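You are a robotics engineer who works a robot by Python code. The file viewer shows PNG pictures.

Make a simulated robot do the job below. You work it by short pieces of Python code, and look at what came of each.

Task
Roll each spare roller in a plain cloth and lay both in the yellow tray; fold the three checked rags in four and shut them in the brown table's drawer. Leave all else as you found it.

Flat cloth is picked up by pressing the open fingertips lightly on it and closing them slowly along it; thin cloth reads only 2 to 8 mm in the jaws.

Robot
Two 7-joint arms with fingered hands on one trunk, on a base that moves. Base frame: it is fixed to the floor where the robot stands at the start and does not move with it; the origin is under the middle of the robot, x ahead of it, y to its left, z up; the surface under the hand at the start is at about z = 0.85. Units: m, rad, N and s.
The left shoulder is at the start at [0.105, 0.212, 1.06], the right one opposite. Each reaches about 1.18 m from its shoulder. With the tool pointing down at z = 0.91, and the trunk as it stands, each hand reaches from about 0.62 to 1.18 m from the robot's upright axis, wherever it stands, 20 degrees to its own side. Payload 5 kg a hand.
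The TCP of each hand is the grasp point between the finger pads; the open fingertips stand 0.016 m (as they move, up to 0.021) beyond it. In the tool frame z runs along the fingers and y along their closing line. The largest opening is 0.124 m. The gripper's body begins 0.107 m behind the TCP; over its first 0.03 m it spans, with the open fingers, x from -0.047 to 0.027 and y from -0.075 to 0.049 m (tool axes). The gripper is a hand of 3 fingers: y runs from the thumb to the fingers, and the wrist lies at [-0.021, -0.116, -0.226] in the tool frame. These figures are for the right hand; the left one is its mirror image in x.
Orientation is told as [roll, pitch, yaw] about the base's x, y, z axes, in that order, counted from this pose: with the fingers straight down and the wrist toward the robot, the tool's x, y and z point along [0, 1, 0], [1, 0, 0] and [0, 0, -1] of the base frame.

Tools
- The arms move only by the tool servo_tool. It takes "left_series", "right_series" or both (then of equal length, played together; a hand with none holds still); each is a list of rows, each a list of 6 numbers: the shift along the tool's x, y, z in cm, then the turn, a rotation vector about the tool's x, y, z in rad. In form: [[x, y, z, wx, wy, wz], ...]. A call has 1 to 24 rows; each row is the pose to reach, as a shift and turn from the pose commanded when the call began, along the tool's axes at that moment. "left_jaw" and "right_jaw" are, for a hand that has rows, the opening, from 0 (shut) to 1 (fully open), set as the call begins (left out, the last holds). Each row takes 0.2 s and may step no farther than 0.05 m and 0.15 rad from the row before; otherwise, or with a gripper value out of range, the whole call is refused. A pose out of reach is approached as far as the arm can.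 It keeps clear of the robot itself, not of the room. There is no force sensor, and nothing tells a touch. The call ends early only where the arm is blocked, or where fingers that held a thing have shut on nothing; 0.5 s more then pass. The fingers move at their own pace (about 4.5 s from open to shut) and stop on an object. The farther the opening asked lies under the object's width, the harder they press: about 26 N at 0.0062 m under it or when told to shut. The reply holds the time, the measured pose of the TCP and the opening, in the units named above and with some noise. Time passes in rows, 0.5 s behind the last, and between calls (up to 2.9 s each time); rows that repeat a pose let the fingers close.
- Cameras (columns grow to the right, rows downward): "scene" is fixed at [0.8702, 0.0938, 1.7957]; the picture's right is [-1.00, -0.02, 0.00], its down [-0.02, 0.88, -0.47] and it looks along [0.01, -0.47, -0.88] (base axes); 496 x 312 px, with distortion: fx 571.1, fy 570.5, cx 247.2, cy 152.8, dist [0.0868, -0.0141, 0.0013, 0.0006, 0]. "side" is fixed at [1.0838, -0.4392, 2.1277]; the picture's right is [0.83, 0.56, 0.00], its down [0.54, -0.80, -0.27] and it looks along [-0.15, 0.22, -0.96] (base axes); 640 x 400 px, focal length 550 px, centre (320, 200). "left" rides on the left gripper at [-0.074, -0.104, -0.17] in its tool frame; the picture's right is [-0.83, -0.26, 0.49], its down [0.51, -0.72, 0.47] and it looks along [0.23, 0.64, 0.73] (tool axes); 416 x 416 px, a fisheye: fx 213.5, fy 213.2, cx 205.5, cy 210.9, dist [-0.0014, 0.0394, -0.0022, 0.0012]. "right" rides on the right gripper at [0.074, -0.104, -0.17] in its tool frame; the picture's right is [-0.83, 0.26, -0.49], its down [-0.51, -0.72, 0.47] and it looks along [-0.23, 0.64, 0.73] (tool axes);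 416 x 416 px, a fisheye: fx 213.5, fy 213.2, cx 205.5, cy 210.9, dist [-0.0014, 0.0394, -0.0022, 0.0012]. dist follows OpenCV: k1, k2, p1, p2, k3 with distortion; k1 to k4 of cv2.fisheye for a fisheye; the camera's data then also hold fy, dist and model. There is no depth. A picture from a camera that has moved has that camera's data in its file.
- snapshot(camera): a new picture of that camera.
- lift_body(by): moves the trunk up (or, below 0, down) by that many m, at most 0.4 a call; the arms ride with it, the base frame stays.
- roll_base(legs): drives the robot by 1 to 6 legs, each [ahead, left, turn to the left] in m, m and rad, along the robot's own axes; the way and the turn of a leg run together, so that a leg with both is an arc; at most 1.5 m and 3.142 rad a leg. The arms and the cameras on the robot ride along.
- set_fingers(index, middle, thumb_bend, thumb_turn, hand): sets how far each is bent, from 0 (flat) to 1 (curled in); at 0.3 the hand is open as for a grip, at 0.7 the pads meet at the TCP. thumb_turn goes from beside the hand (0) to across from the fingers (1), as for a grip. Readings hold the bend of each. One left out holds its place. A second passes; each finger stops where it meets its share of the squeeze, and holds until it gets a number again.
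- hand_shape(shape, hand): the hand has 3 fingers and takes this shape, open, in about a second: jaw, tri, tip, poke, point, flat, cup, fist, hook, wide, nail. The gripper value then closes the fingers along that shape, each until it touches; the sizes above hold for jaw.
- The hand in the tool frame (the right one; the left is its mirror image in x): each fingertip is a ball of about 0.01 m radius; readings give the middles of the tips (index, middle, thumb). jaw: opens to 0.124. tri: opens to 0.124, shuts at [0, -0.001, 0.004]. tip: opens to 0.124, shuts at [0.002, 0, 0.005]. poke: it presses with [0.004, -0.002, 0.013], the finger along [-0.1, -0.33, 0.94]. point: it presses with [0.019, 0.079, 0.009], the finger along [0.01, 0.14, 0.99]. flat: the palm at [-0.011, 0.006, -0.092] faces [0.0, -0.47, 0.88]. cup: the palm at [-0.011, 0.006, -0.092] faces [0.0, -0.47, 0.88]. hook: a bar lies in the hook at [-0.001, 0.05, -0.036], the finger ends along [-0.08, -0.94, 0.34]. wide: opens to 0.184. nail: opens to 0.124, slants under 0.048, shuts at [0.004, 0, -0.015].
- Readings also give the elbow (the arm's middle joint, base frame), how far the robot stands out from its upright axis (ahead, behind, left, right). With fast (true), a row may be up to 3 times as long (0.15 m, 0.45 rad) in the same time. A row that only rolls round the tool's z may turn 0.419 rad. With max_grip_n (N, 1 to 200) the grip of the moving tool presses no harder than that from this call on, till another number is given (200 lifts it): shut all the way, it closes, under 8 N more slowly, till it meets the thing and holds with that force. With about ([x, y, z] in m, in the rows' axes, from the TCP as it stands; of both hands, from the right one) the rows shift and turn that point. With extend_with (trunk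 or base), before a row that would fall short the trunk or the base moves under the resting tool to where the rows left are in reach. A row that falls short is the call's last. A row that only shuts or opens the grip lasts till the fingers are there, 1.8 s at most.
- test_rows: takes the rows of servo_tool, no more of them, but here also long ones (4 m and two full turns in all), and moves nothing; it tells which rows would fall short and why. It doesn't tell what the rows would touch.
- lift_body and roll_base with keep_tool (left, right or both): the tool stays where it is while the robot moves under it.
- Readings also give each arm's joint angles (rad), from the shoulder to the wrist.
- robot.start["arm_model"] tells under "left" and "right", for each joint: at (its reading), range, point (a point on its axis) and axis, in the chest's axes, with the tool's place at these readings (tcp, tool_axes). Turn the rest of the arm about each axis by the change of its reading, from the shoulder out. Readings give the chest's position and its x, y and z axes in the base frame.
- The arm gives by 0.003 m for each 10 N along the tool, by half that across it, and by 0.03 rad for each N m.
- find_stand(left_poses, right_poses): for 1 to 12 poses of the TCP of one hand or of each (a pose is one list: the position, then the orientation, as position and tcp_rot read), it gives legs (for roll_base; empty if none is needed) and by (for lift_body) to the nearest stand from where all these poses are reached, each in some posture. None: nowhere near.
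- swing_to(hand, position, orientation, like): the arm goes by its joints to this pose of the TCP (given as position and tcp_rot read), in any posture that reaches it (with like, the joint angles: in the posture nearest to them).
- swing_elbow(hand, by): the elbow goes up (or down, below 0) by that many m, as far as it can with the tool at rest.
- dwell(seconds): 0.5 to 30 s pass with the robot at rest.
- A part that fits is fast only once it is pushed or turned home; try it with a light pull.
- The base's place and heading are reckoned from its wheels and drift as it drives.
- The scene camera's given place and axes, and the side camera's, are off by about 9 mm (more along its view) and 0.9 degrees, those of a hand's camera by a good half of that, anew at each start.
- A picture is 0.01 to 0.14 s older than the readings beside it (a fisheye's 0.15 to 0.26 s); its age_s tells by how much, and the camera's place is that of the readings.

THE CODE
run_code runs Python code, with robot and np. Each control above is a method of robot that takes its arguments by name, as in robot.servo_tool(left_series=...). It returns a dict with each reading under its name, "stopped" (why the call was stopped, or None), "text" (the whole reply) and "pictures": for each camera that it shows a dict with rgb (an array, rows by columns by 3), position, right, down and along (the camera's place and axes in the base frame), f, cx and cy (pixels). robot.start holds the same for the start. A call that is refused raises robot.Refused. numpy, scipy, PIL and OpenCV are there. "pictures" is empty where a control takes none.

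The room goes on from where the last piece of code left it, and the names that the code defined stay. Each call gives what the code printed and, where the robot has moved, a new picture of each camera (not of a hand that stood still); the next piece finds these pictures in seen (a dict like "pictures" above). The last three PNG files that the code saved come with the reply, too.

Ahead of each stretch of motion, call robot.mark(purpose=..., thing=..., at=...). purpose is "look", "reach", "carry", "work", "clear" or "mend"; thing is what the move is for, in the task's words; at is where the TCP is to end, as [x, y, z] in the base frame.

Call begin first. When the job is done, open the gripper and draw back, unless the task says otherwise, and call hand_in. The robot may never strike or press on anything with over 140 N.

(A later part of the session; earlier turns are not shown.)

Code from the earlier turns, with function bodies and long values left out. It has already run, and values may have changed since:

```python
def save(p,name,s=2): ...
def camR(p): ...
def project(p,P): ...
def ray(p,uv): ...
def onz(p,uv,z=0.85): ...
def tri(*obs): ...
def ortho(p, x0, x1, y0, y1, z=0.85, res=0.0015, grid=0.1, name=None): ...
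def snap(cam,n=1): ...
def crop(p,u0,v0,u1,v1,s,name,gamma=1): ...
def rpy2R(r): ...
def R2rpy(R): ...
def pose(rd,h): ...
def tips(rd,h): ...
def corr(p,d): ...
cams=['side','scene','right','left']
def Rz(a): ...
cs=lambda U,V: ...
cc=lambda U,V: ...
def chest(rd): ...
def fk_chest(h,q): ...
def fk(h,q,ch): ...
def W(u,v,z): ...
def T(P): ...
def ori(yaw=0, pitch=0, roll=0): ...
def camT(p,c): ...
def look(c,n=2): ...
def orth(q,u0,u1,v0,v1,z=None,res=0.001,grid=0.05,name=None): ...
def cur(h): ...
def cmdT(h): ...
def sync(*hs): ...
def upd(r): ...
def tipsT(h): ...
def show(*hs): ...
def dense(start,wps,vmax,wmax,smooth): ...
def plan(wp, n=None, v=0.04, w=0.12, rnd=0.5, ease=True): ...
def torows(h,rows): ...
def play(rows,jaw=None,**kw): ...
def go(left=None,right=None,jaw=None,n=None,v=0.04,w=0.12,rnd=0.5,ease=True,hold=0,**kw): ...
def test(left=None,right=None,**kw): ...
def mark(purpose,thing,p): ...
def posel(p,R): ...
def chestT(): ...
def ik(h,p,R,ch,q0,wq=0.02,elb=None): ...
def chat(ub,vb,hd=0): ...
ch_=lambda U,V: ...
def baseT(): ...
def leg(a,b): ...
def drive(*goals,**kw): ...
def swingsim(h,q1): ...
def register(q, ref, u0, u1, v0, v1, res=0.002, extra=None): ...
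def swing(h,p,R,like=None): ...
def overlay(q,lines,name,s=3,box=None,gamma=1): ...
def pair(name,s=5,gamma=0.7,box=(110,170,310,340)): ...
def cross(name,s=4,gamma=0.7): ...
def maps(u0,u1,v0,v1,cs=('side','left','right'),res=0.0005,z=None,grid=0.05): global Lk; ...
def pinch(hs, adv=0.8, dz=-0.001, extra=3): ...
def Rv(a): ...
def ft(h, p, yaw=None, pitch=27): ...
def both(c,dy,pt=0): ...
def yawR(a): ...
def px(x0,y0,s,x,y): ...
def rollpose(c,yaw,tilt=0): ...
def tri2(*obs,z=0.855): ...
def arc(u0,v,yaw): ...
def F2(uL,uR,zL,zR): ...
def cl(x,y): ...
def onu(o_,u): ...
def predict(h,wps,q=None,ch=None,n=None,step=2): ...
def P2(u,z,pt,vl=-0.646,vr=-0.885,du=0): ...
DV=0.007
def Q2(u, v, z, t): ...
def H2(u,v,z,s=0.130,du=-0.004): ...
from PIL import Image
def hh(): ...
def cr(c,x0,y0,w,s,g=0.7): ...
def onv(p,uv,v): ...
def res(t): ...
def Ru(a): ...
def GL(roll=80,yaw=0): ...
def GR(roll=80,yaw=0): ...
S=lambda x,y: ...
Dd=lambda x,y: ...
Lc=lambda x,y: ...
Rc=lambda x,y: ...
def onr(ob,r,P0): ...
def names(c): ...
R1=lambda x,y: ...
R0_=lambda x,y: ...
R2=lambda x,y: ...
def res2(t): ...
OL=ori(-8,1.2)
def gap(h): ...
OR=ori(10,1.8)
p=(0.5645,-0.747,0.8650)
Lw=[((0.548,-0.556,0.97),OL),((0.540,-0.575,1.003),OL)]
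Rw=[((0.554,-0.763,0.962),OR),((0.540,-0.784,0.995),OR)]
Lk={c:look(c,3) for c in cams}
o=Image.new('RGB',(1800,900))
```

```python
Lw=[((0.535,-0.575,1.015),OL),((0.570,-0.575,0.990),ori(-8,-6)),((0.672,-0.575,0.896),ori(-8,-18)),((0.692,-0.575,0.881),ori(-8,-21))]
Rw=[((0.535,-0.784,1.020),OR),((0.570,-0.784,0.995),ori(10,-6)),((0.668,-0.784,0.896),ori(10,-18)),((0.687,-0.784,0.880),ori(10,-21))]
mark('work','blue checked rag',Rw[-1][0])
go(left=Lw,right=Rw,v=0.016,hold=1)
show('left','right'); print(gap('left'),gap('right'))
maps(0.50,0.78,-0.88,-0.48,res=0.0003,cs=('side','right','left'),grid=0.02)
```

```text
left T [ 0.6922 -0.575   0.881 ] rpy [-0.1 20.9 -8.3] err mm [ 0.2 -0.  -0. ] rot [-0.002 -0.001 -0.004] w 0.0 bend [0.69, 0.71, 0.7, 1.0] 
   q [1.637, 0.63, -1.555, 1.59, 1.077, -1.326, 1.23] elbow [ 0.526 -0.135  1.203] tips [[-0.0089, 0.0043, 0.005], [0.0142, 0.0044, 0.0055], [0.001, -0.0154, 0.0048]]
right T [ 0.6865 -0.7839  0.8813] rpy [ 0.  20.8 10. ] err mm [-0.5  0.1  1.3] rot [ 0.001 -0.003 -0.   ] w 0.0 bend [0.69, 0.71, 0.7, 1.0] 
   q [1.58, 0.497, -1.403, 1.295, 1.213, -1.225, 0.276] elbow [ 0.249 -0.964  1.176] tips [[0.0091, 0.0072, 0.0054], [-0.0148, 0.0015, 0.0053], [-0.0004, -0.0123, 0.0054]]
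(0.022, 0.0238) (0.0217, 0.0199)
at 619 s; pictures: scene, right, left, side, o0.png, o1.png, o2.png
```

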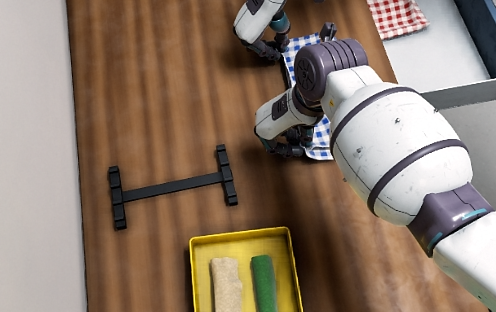

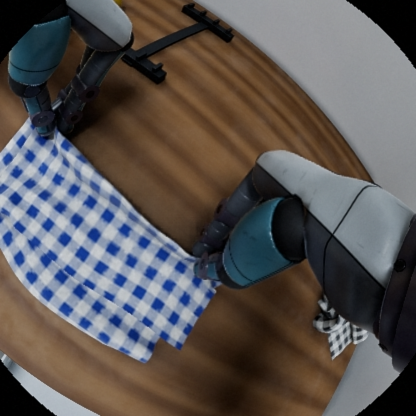

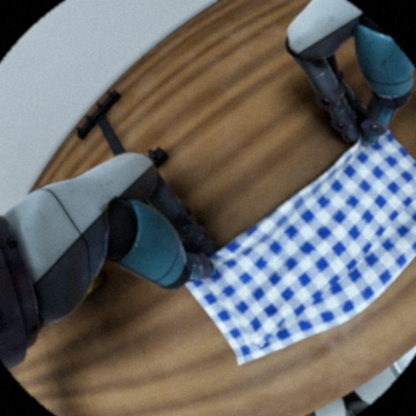

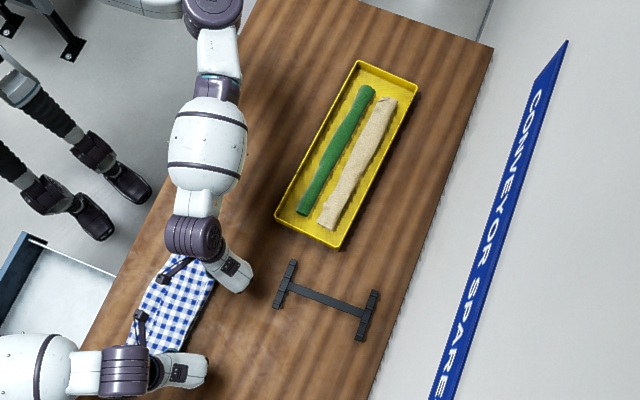

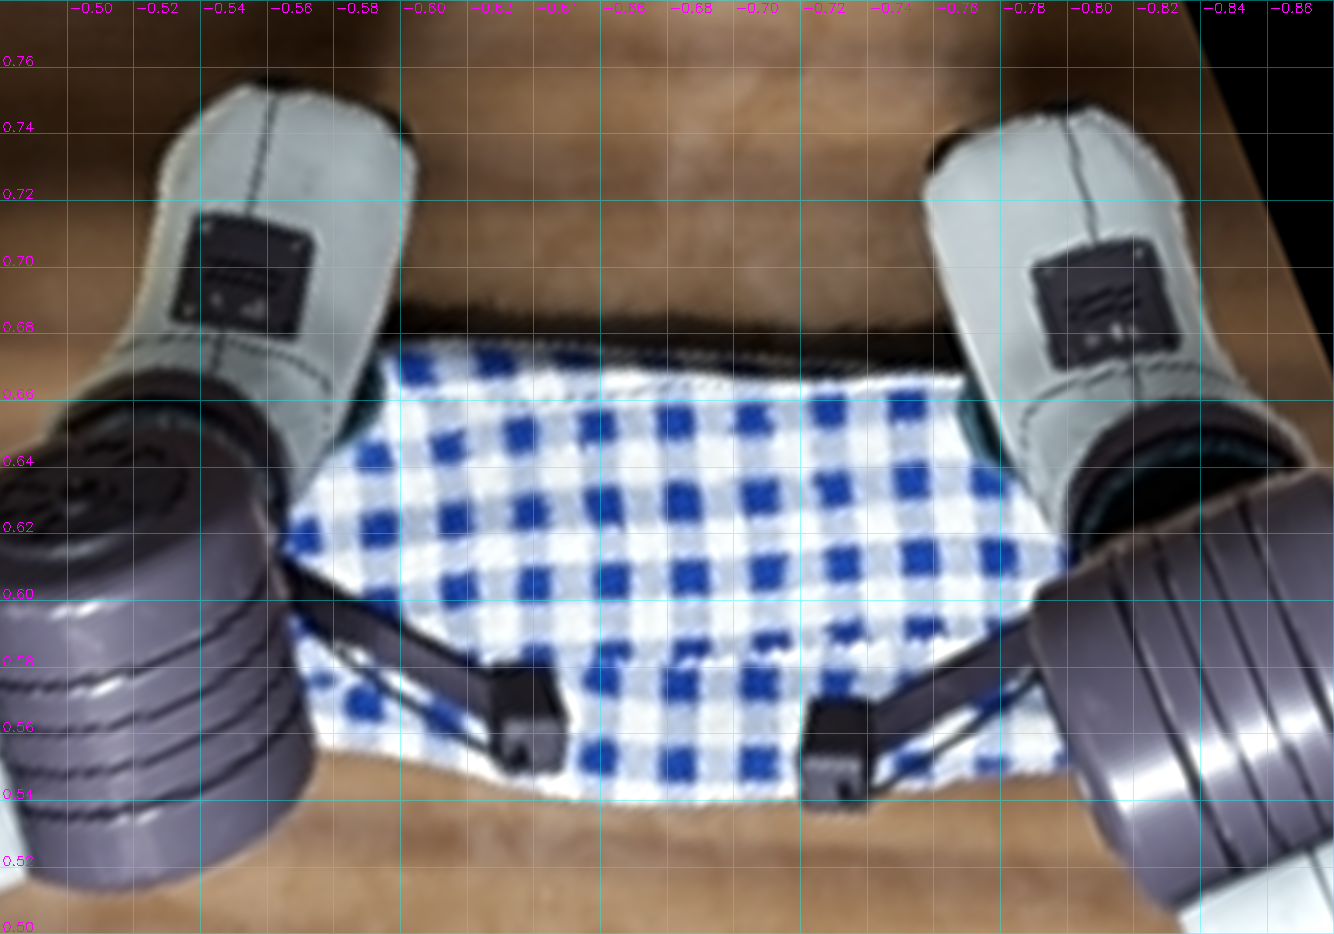

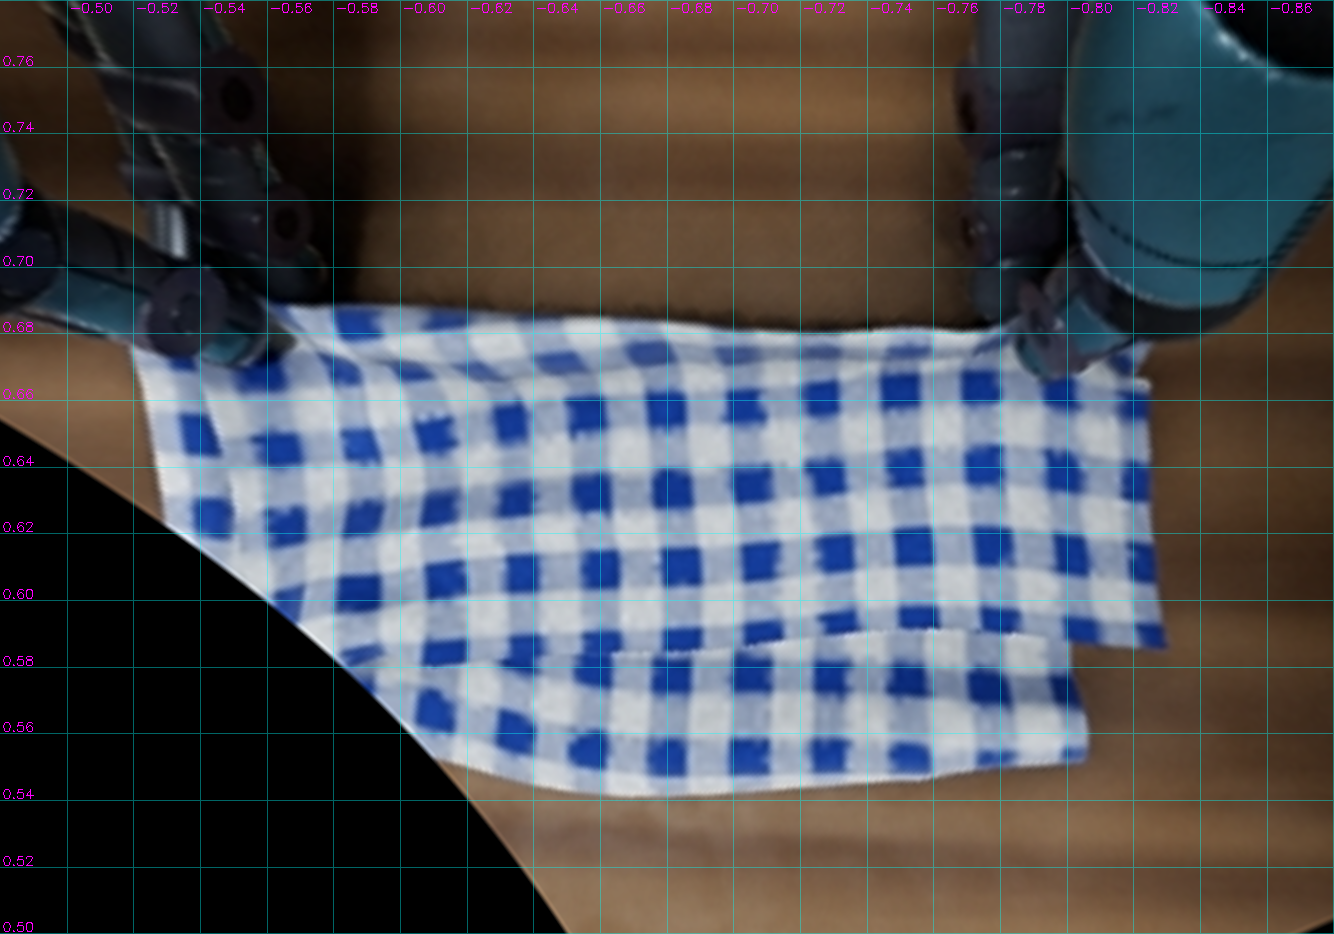

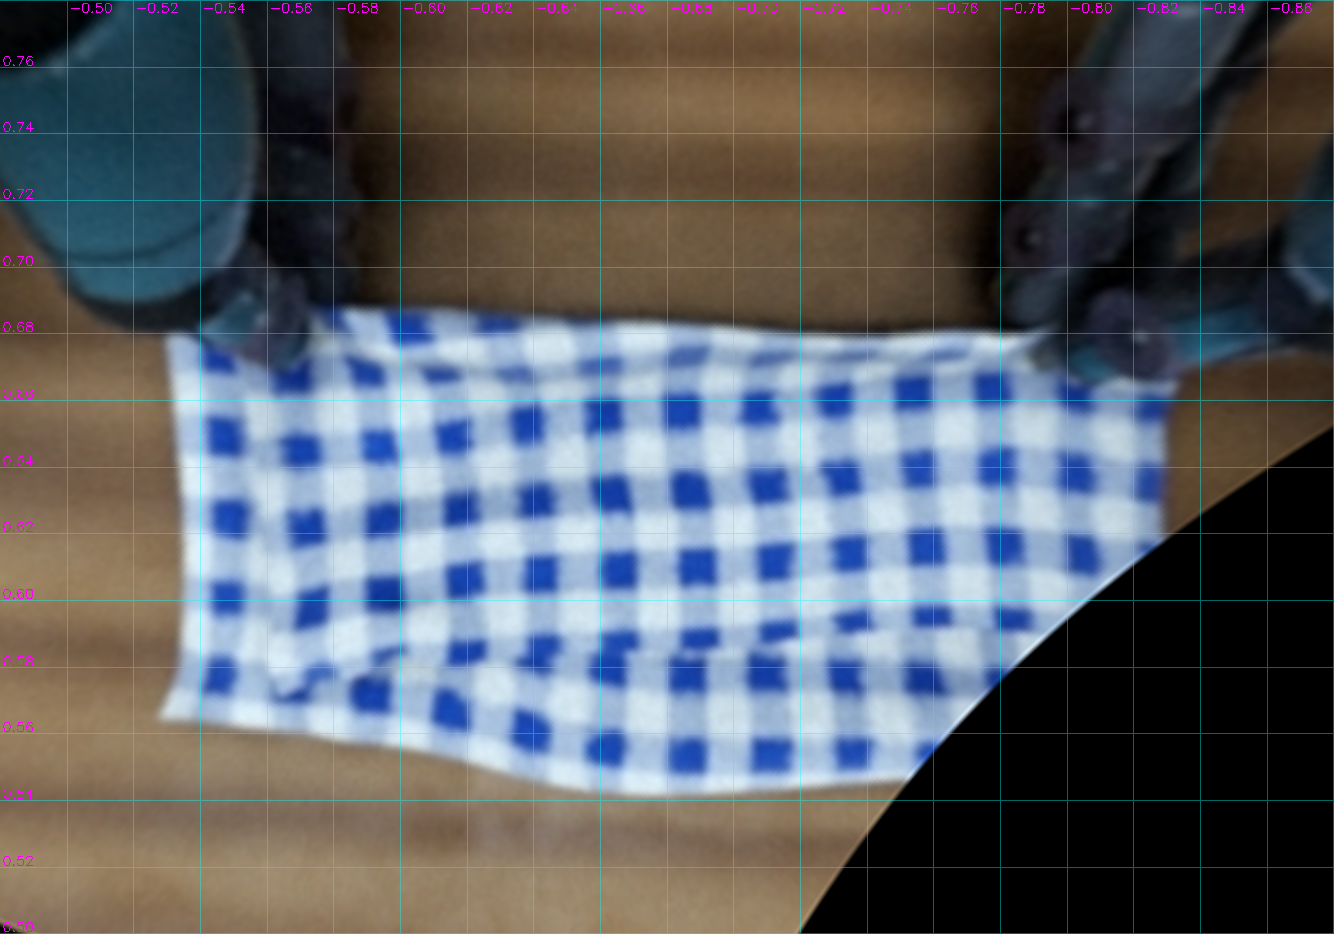

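```python
Lw=[((0.665,-0.571,0.925),ori(-8,-15)),((0.625,-0.563,0.970),ori(-8,-8)),((0.590,-0.556,0.990),ori(-8,-3))]
Rw=[((0.655,-0.780,0.925),ori(10,-15)),((0.615,-0.772,0.965),ori(10,-8)),((0.578,-0.765,0.982),ori(10,-3))]
mark('mend','blue checked rag',Rw[-1][0])
go(left=Lw,right=Rw,v=0.016,hold=1)
print(gap('left'),gap('right'))
maps(0.46,0.74,-0.88,-0.48,res=0.0003,cs=('right','left'),grid=0.02); hh()
```

```text
(0.022, 0.0238) (0.0217, 0.0199)
at 622 s; pictures: scene, right, left, side, o0.png, o1.png, hh.png
```

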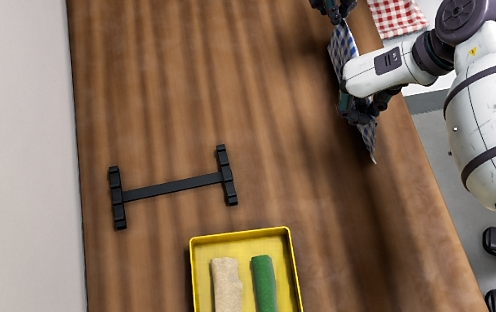

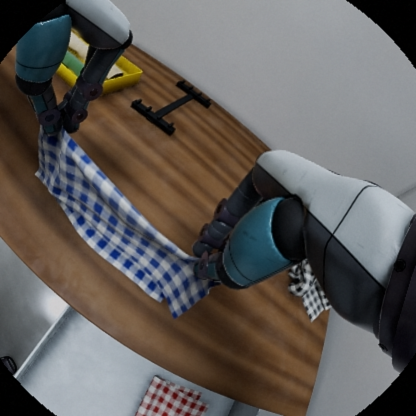

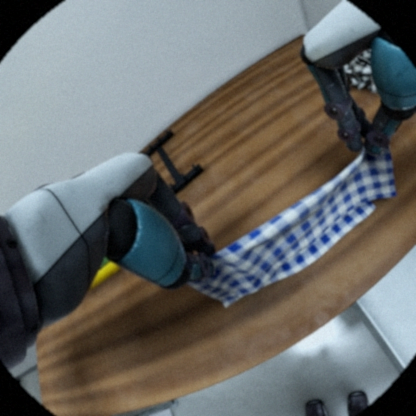

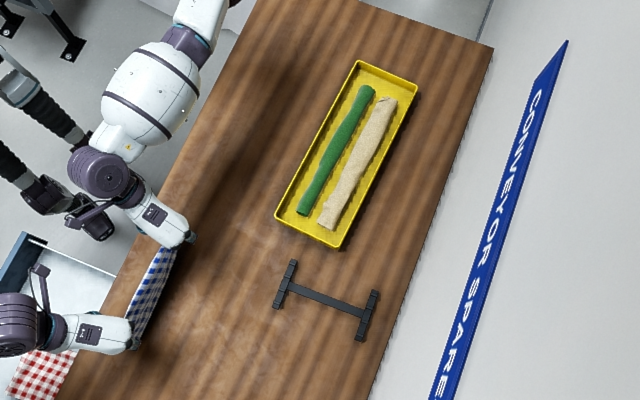

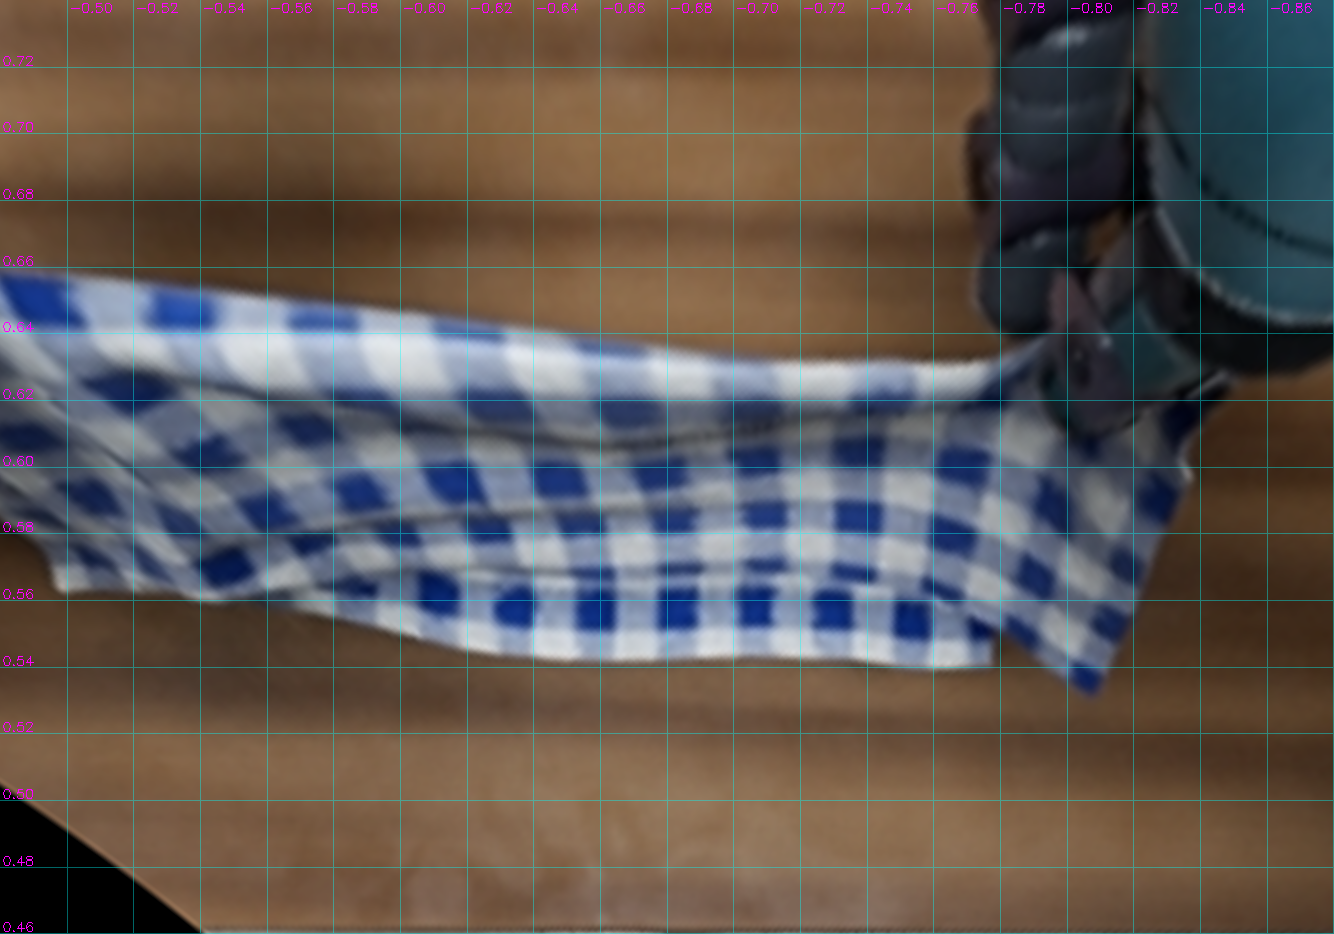

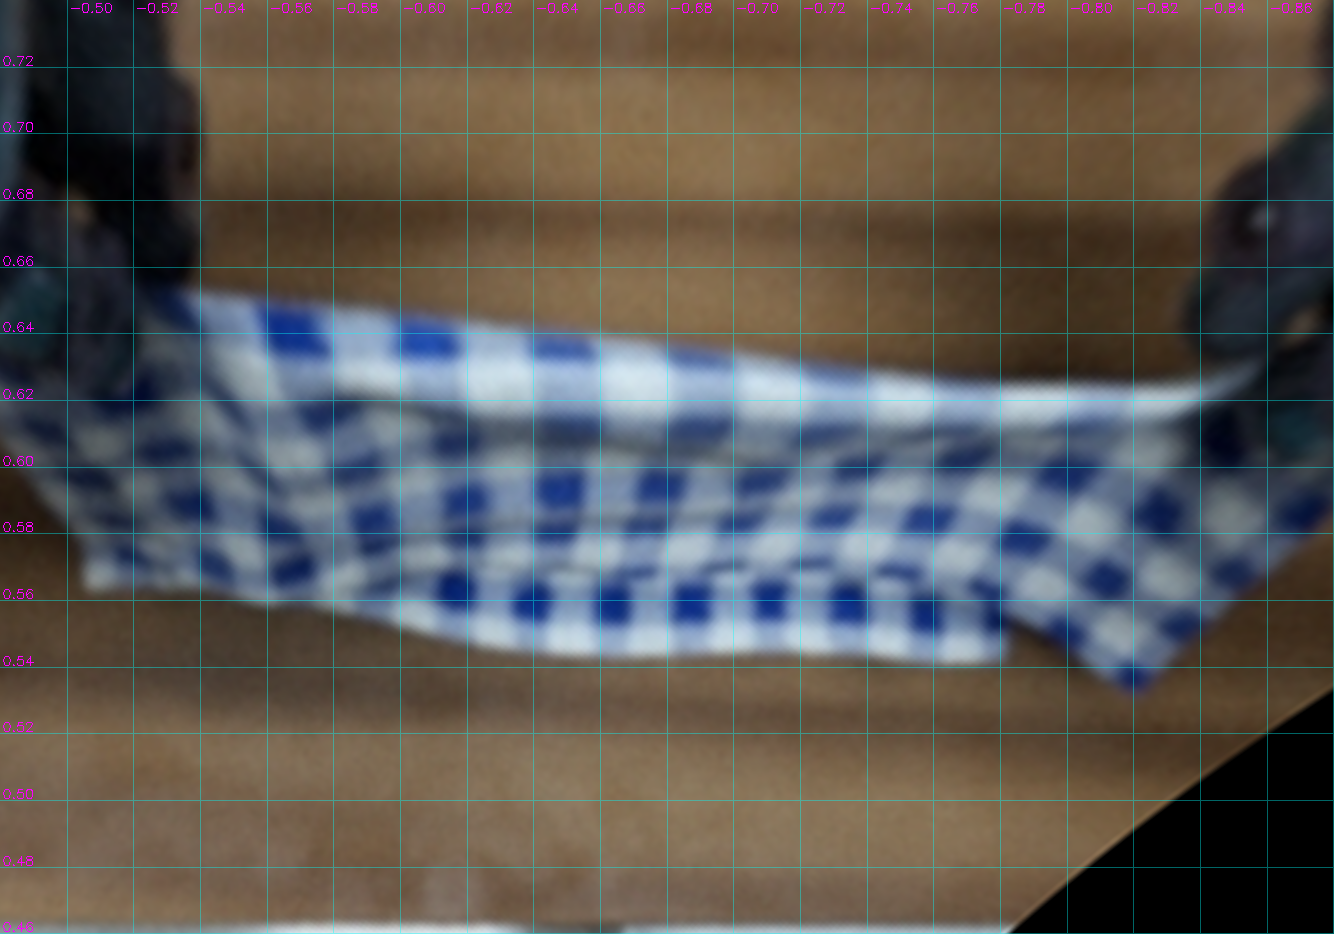

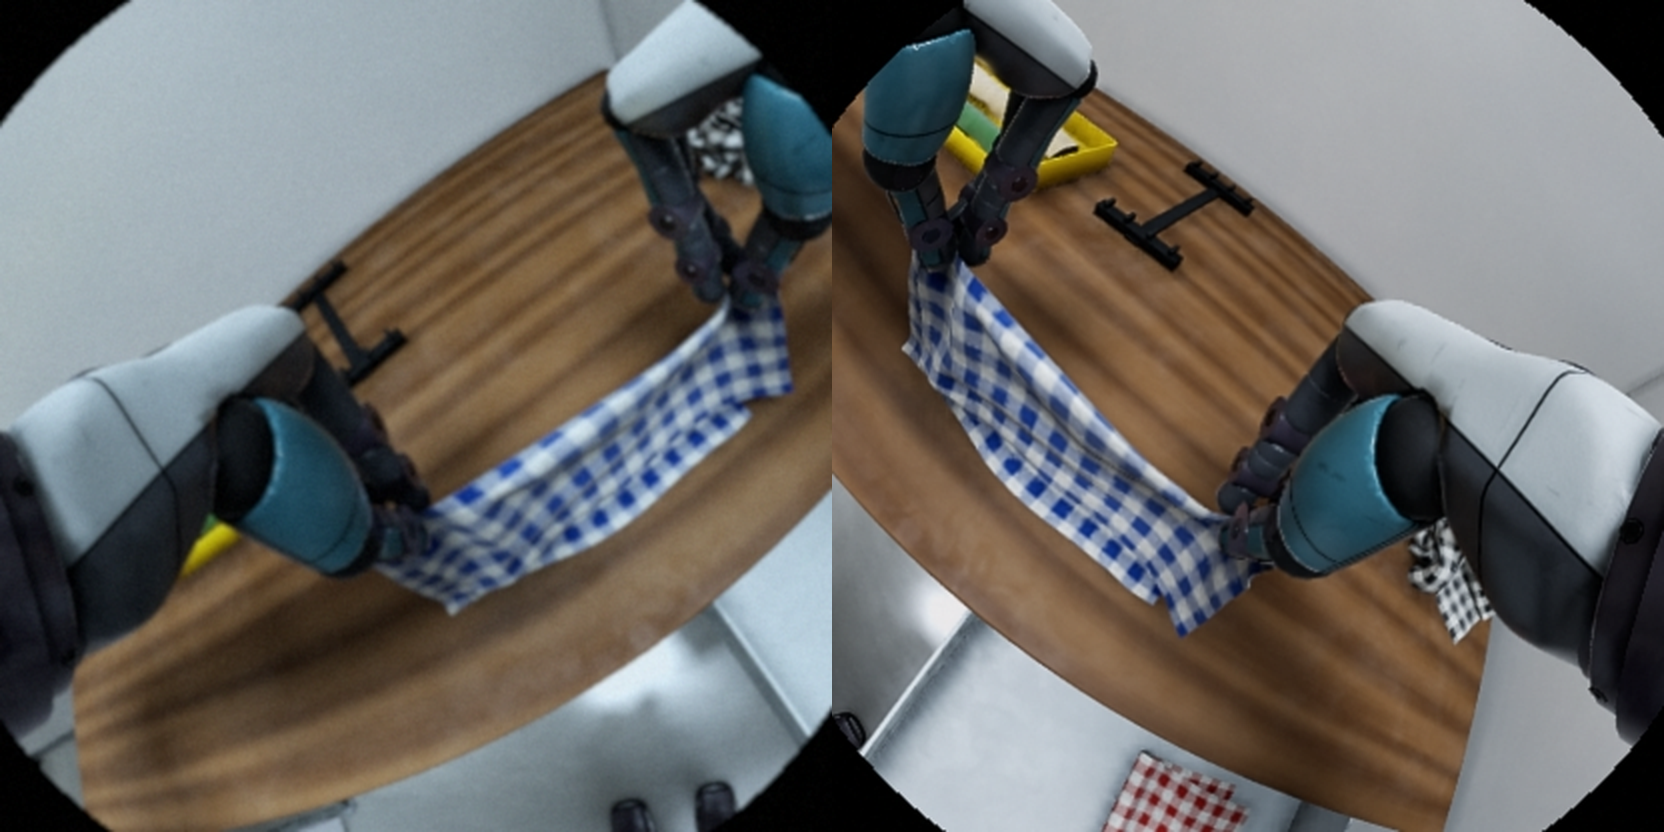

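```python
Lw=[((0.588,-0.553,0.968),ori(-8,-3))]
Rw=[((0.574,-0.762,0.952),ori(10,-3))]
mark('mend','blue checked rag',Rw[-1][0])
go(left=Lw,right=Rw,v=0.012,hold=1)
maps(0.46,0.74,-0.88,-0.48,res=0.0003,cs=('right','left'),grid=0.02)
```

```text
at 623 s; pictures: scene, right, left, side, o0.png, o1.png
```

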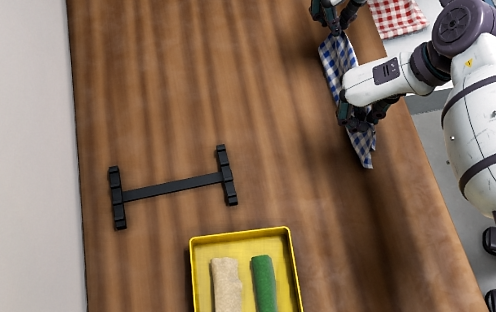

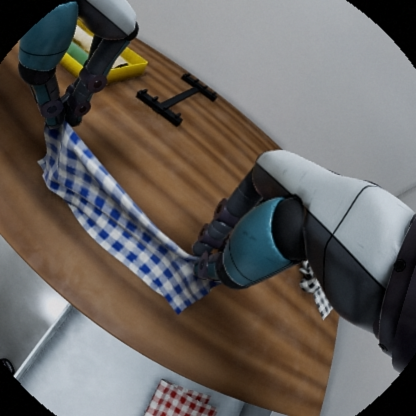

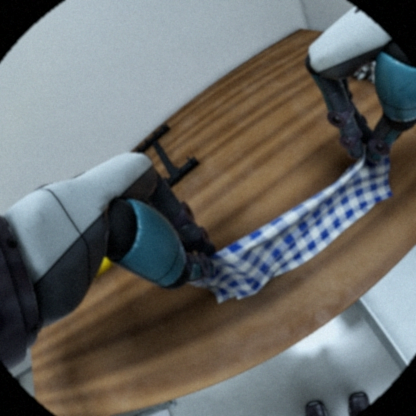

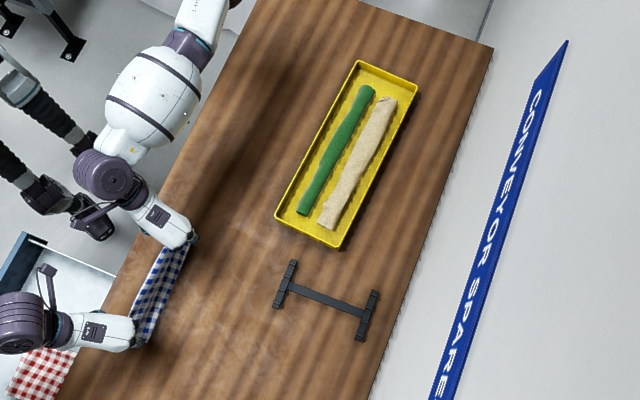

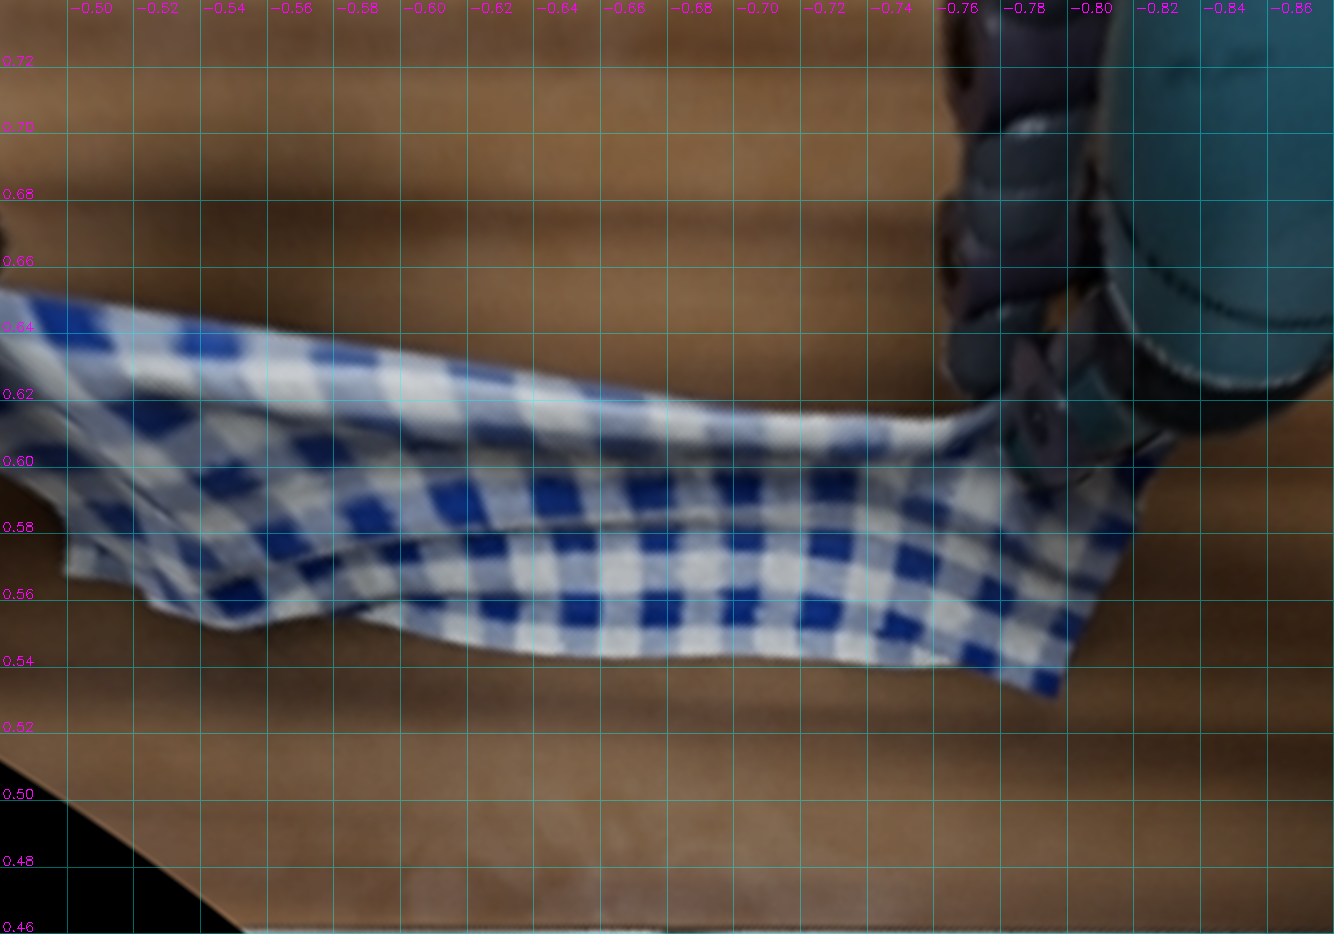

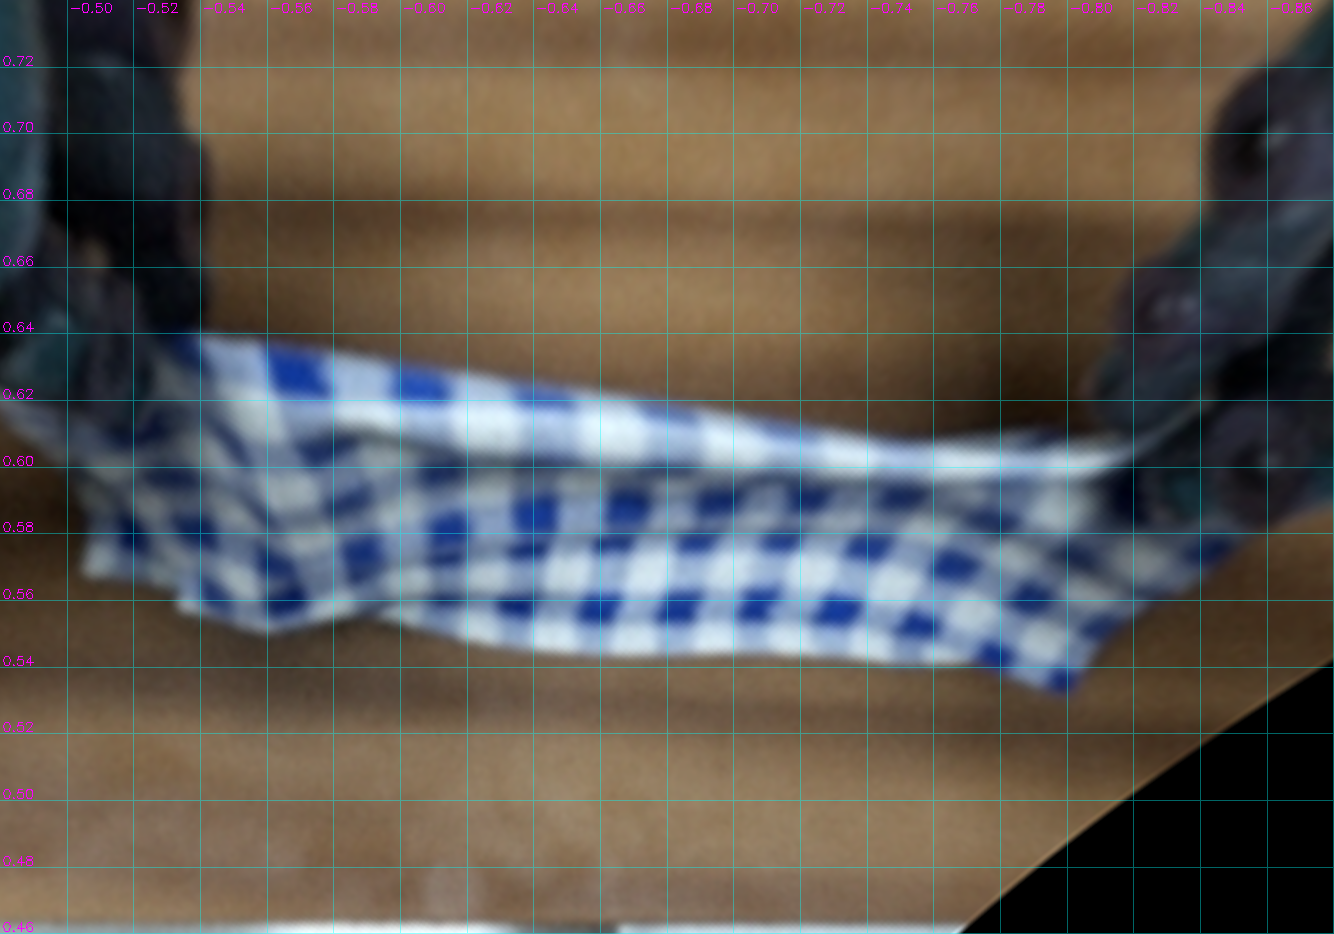

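```python
Lw=[((0.622,-0.551,0.935),ori(-8,-12)),((0.668,-0.551,0.886),ori(-8,-22))]
Rw=[((0.600,-0.760,0.922),ori(10,-12)),((0.638,-0.760,0.887),ori(10,-22))]
mark('work','blue checked rag',Rw[-1][0])
go(left=Lw,right=Rw,v=0.014)
mark('clear','blue checked rag',(0.69,-0.775,0.95))
go(left=[((0.675,-0.551,0.888),ori(-8,-22)),((0.700,-0.548,0.905),ori(-8,-18)),((0.69,-0.54,0.955),ori(-20,-6))],
   right=[((0.645,-0.760,0.889),ori(10,-22)),((0.680,-0.765,0.906),ori(10,-18)),((0.69,-0.775,0.955),ori(22,-6))],jaw={'left':0.044,'right':0.044},n=12)
maps(0.48,0.76,-0.88,-0.46,res=0.0003,cs=('side','right','left'),grid=0.02)
```

```text
at 629 s; pictures: scene, right, left, side, o0.png, o1.png, o2.png
```

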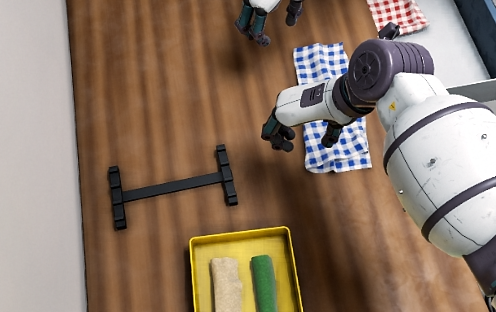

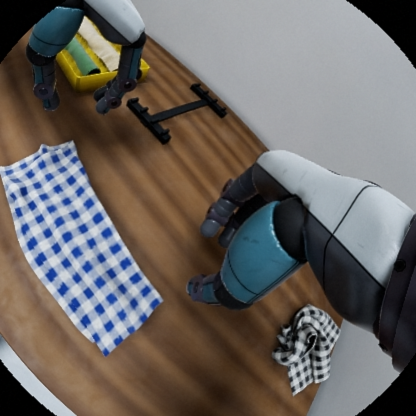

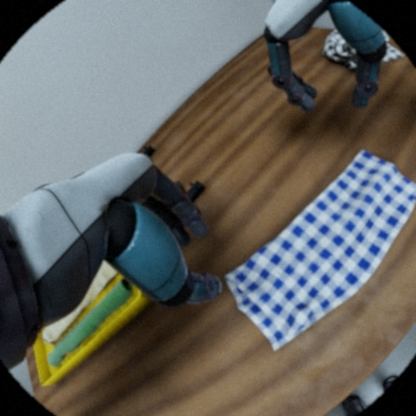

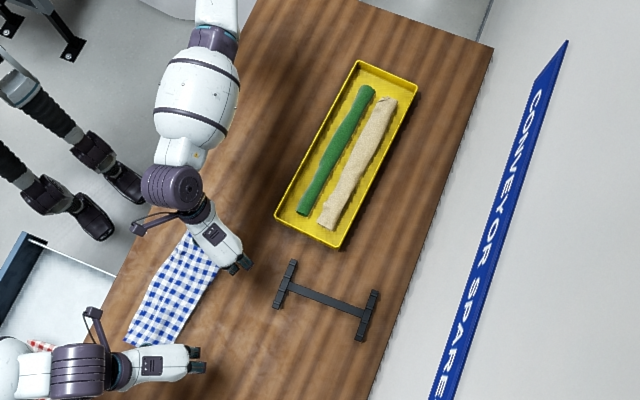

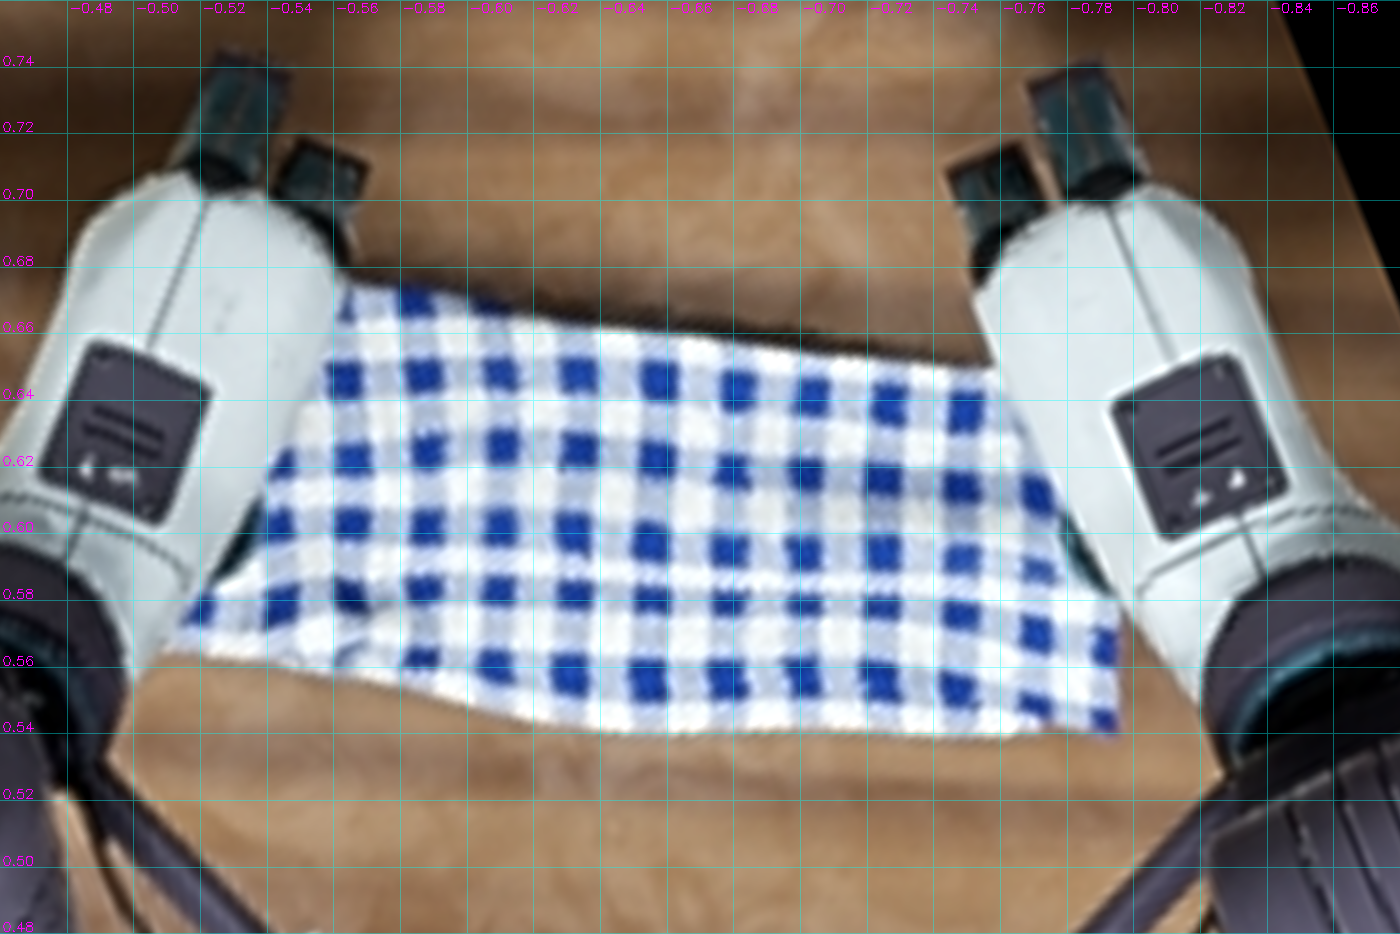

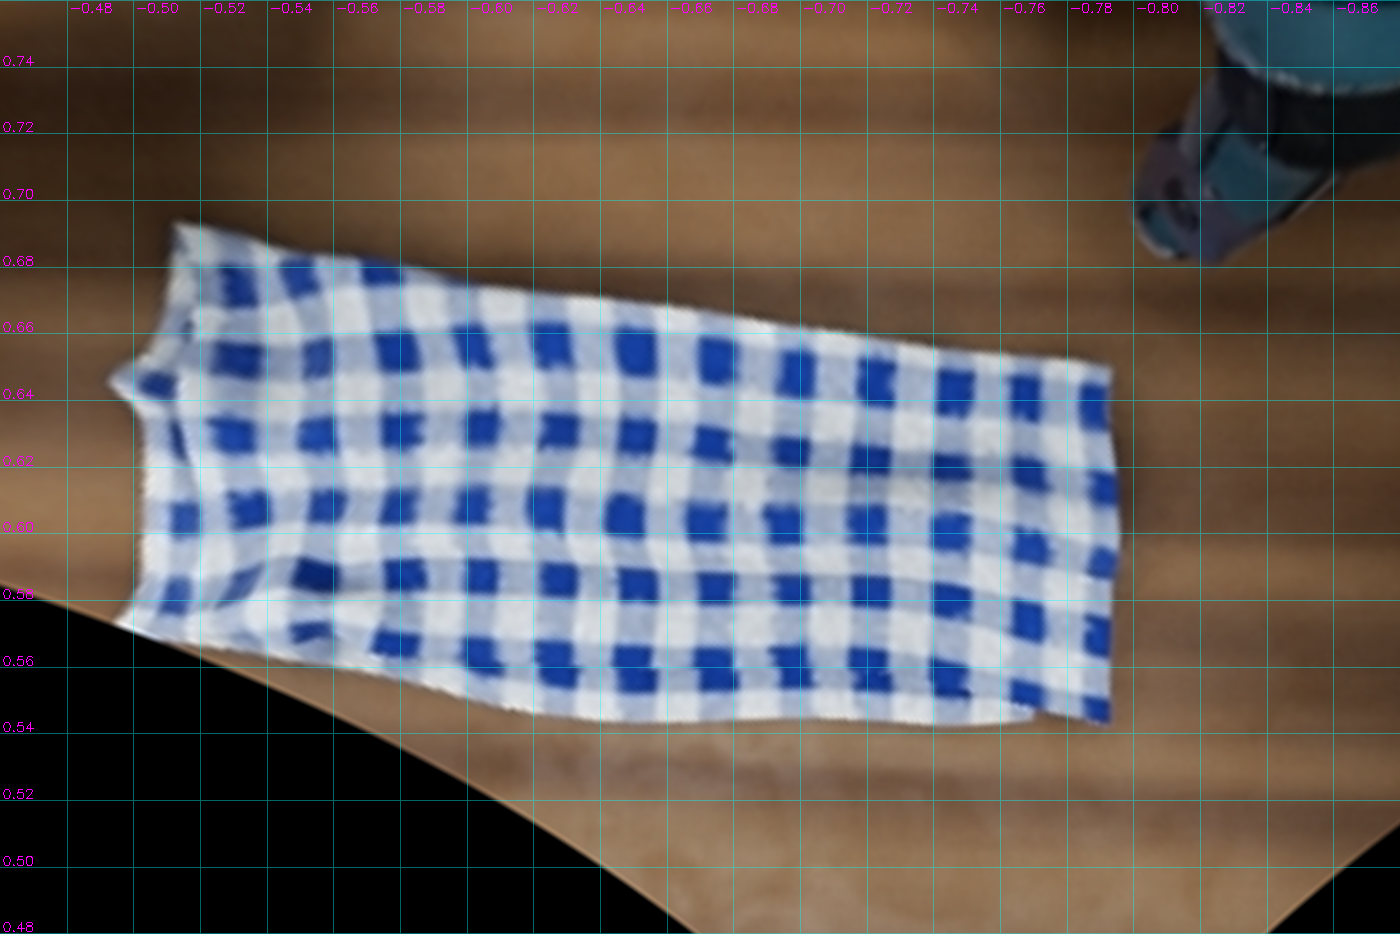

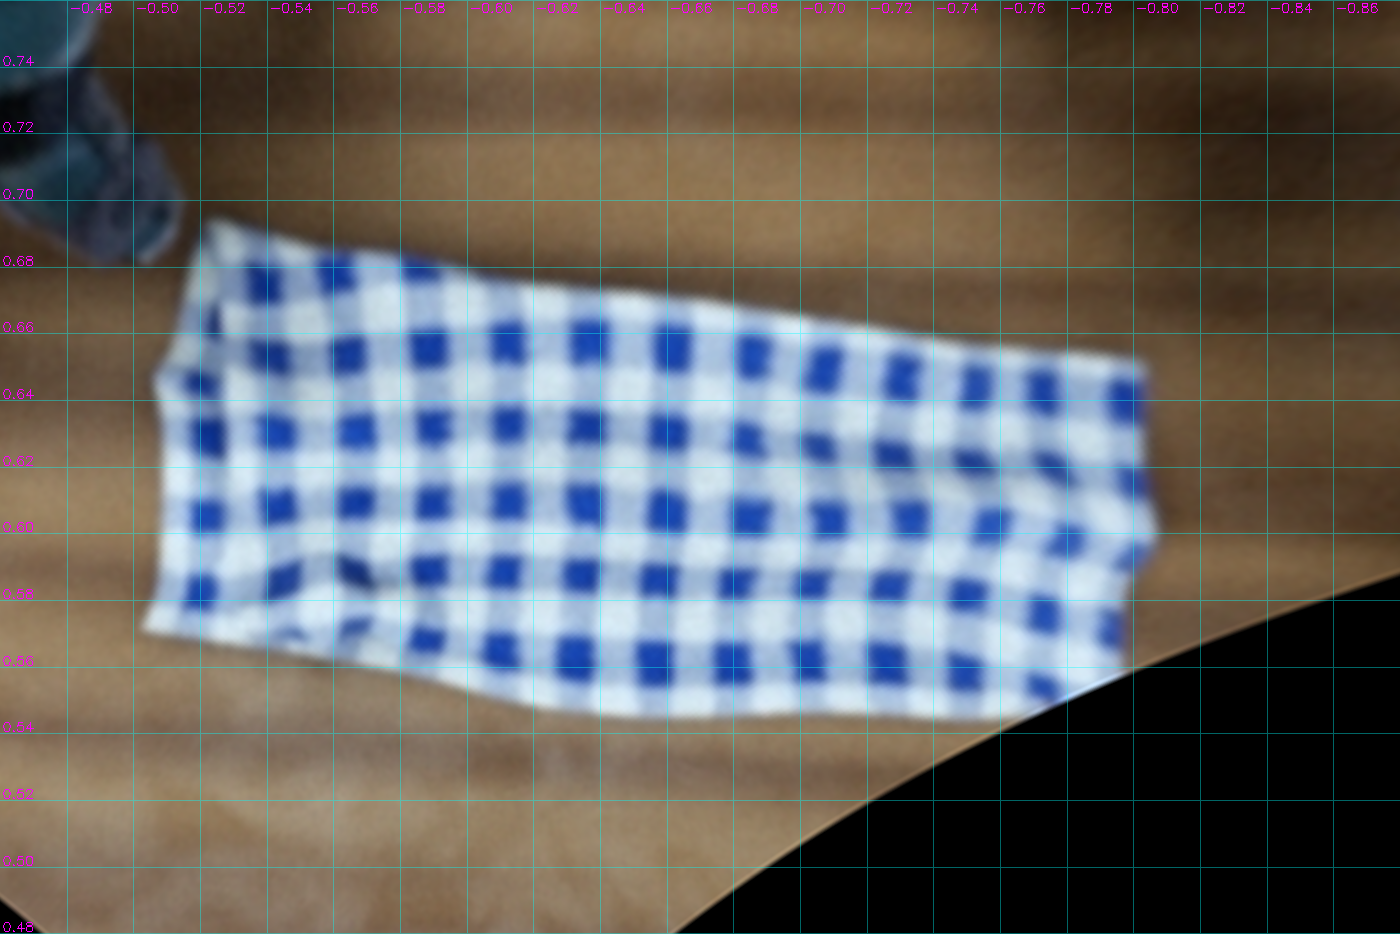

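```python
def Q3(u,v,z,t,s=0.076,aL=-7,aR=3):
    return ((u-s/2,v-DV,z+0.001),Rv(aL)@ori(-90,1.6+t)),((u+s/2,v+DV,z),Rv(aR)@ori(90,1.8-t))
uc,vc=0.613,-0.645
(l1,r1),(l2,r2)=Q3(uc,vc,0.905,0),Q3(uc,vc,0.8655,0)
Lw=[((0.60,-0.565,0.945),Rv(-4)@ori(-65,0)),l1]; Rw=[((0.665,-0.735,0.945),Rv(2)@ori(68,0)),r1]
r=test(left=Lw+[l2],right=Rw+[r2])
if 'fall short' not in r['text']:
    mark('reach','blue checked rag',r2[0])
    go(left=Lw,right=Rw,jaw={'left':0.046,'right':0.046},v=0.03,w=0.13)
    go(left=[l2],right=[r2],v=0.015,hold=1)
    show('left','right')
    Lk={c:look(c,2) for c in cams}; hh()
```

```text
13 rows: every row is in reach
left fingertips at the last pose, as now bent (base frame): [[0.698, -0.549, 0.862], [0.721, -0.545, 0.865], [0.692, -0.484, 0.862]]
right fingertips at the last pose, as now bent (base frame): [[0.754, -0.459, 0.864], [0.778, -0.454, 0.862], [0.776, -0.52, 0.862]]
left T [ 0.5746 -0.652   0.8716] rpy [  7.2  -1.4 -90.1] err mm [-0.4 -0.   5.1] rot [ 0.004 -0.004  0.002] w 0.0452 bend [0.55, 0.55, 0.55, 1.0] 
   q [1.696, 0.689, -1.763, 1.836, 1.173, -0.632, 0.019] elbow [ 0.524 -0.109  1.22 ] tips [[-0.0082, 0.0315, 0.0051], [0.016, 0.0327, 0.0053], [0.0007, -0.0345, 0.0048]]
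right T [ 0.6503 -0.6384  0.8706] rpy [ 2.8 -1.2 89.7] err mm [-0.7 -0.4  5.1] rot [-0.01  -0.003 -0.004] w 0.0436 bend [0.55, 0.55, 0.56, 1.0] 
   q [1.475, 0.377, -1.29, 1.21, 1.794, -1.304, -1.218] elbow [ 0.269 -0.915  1.126] tips [[0.0087, 0.0321, 0.0053], [-0.0161, 0.0325, 0.0046], [-0.0004, -0.033, 0.0041]]
at 633 s; pictures: scene, right, left, side, hh.png
```

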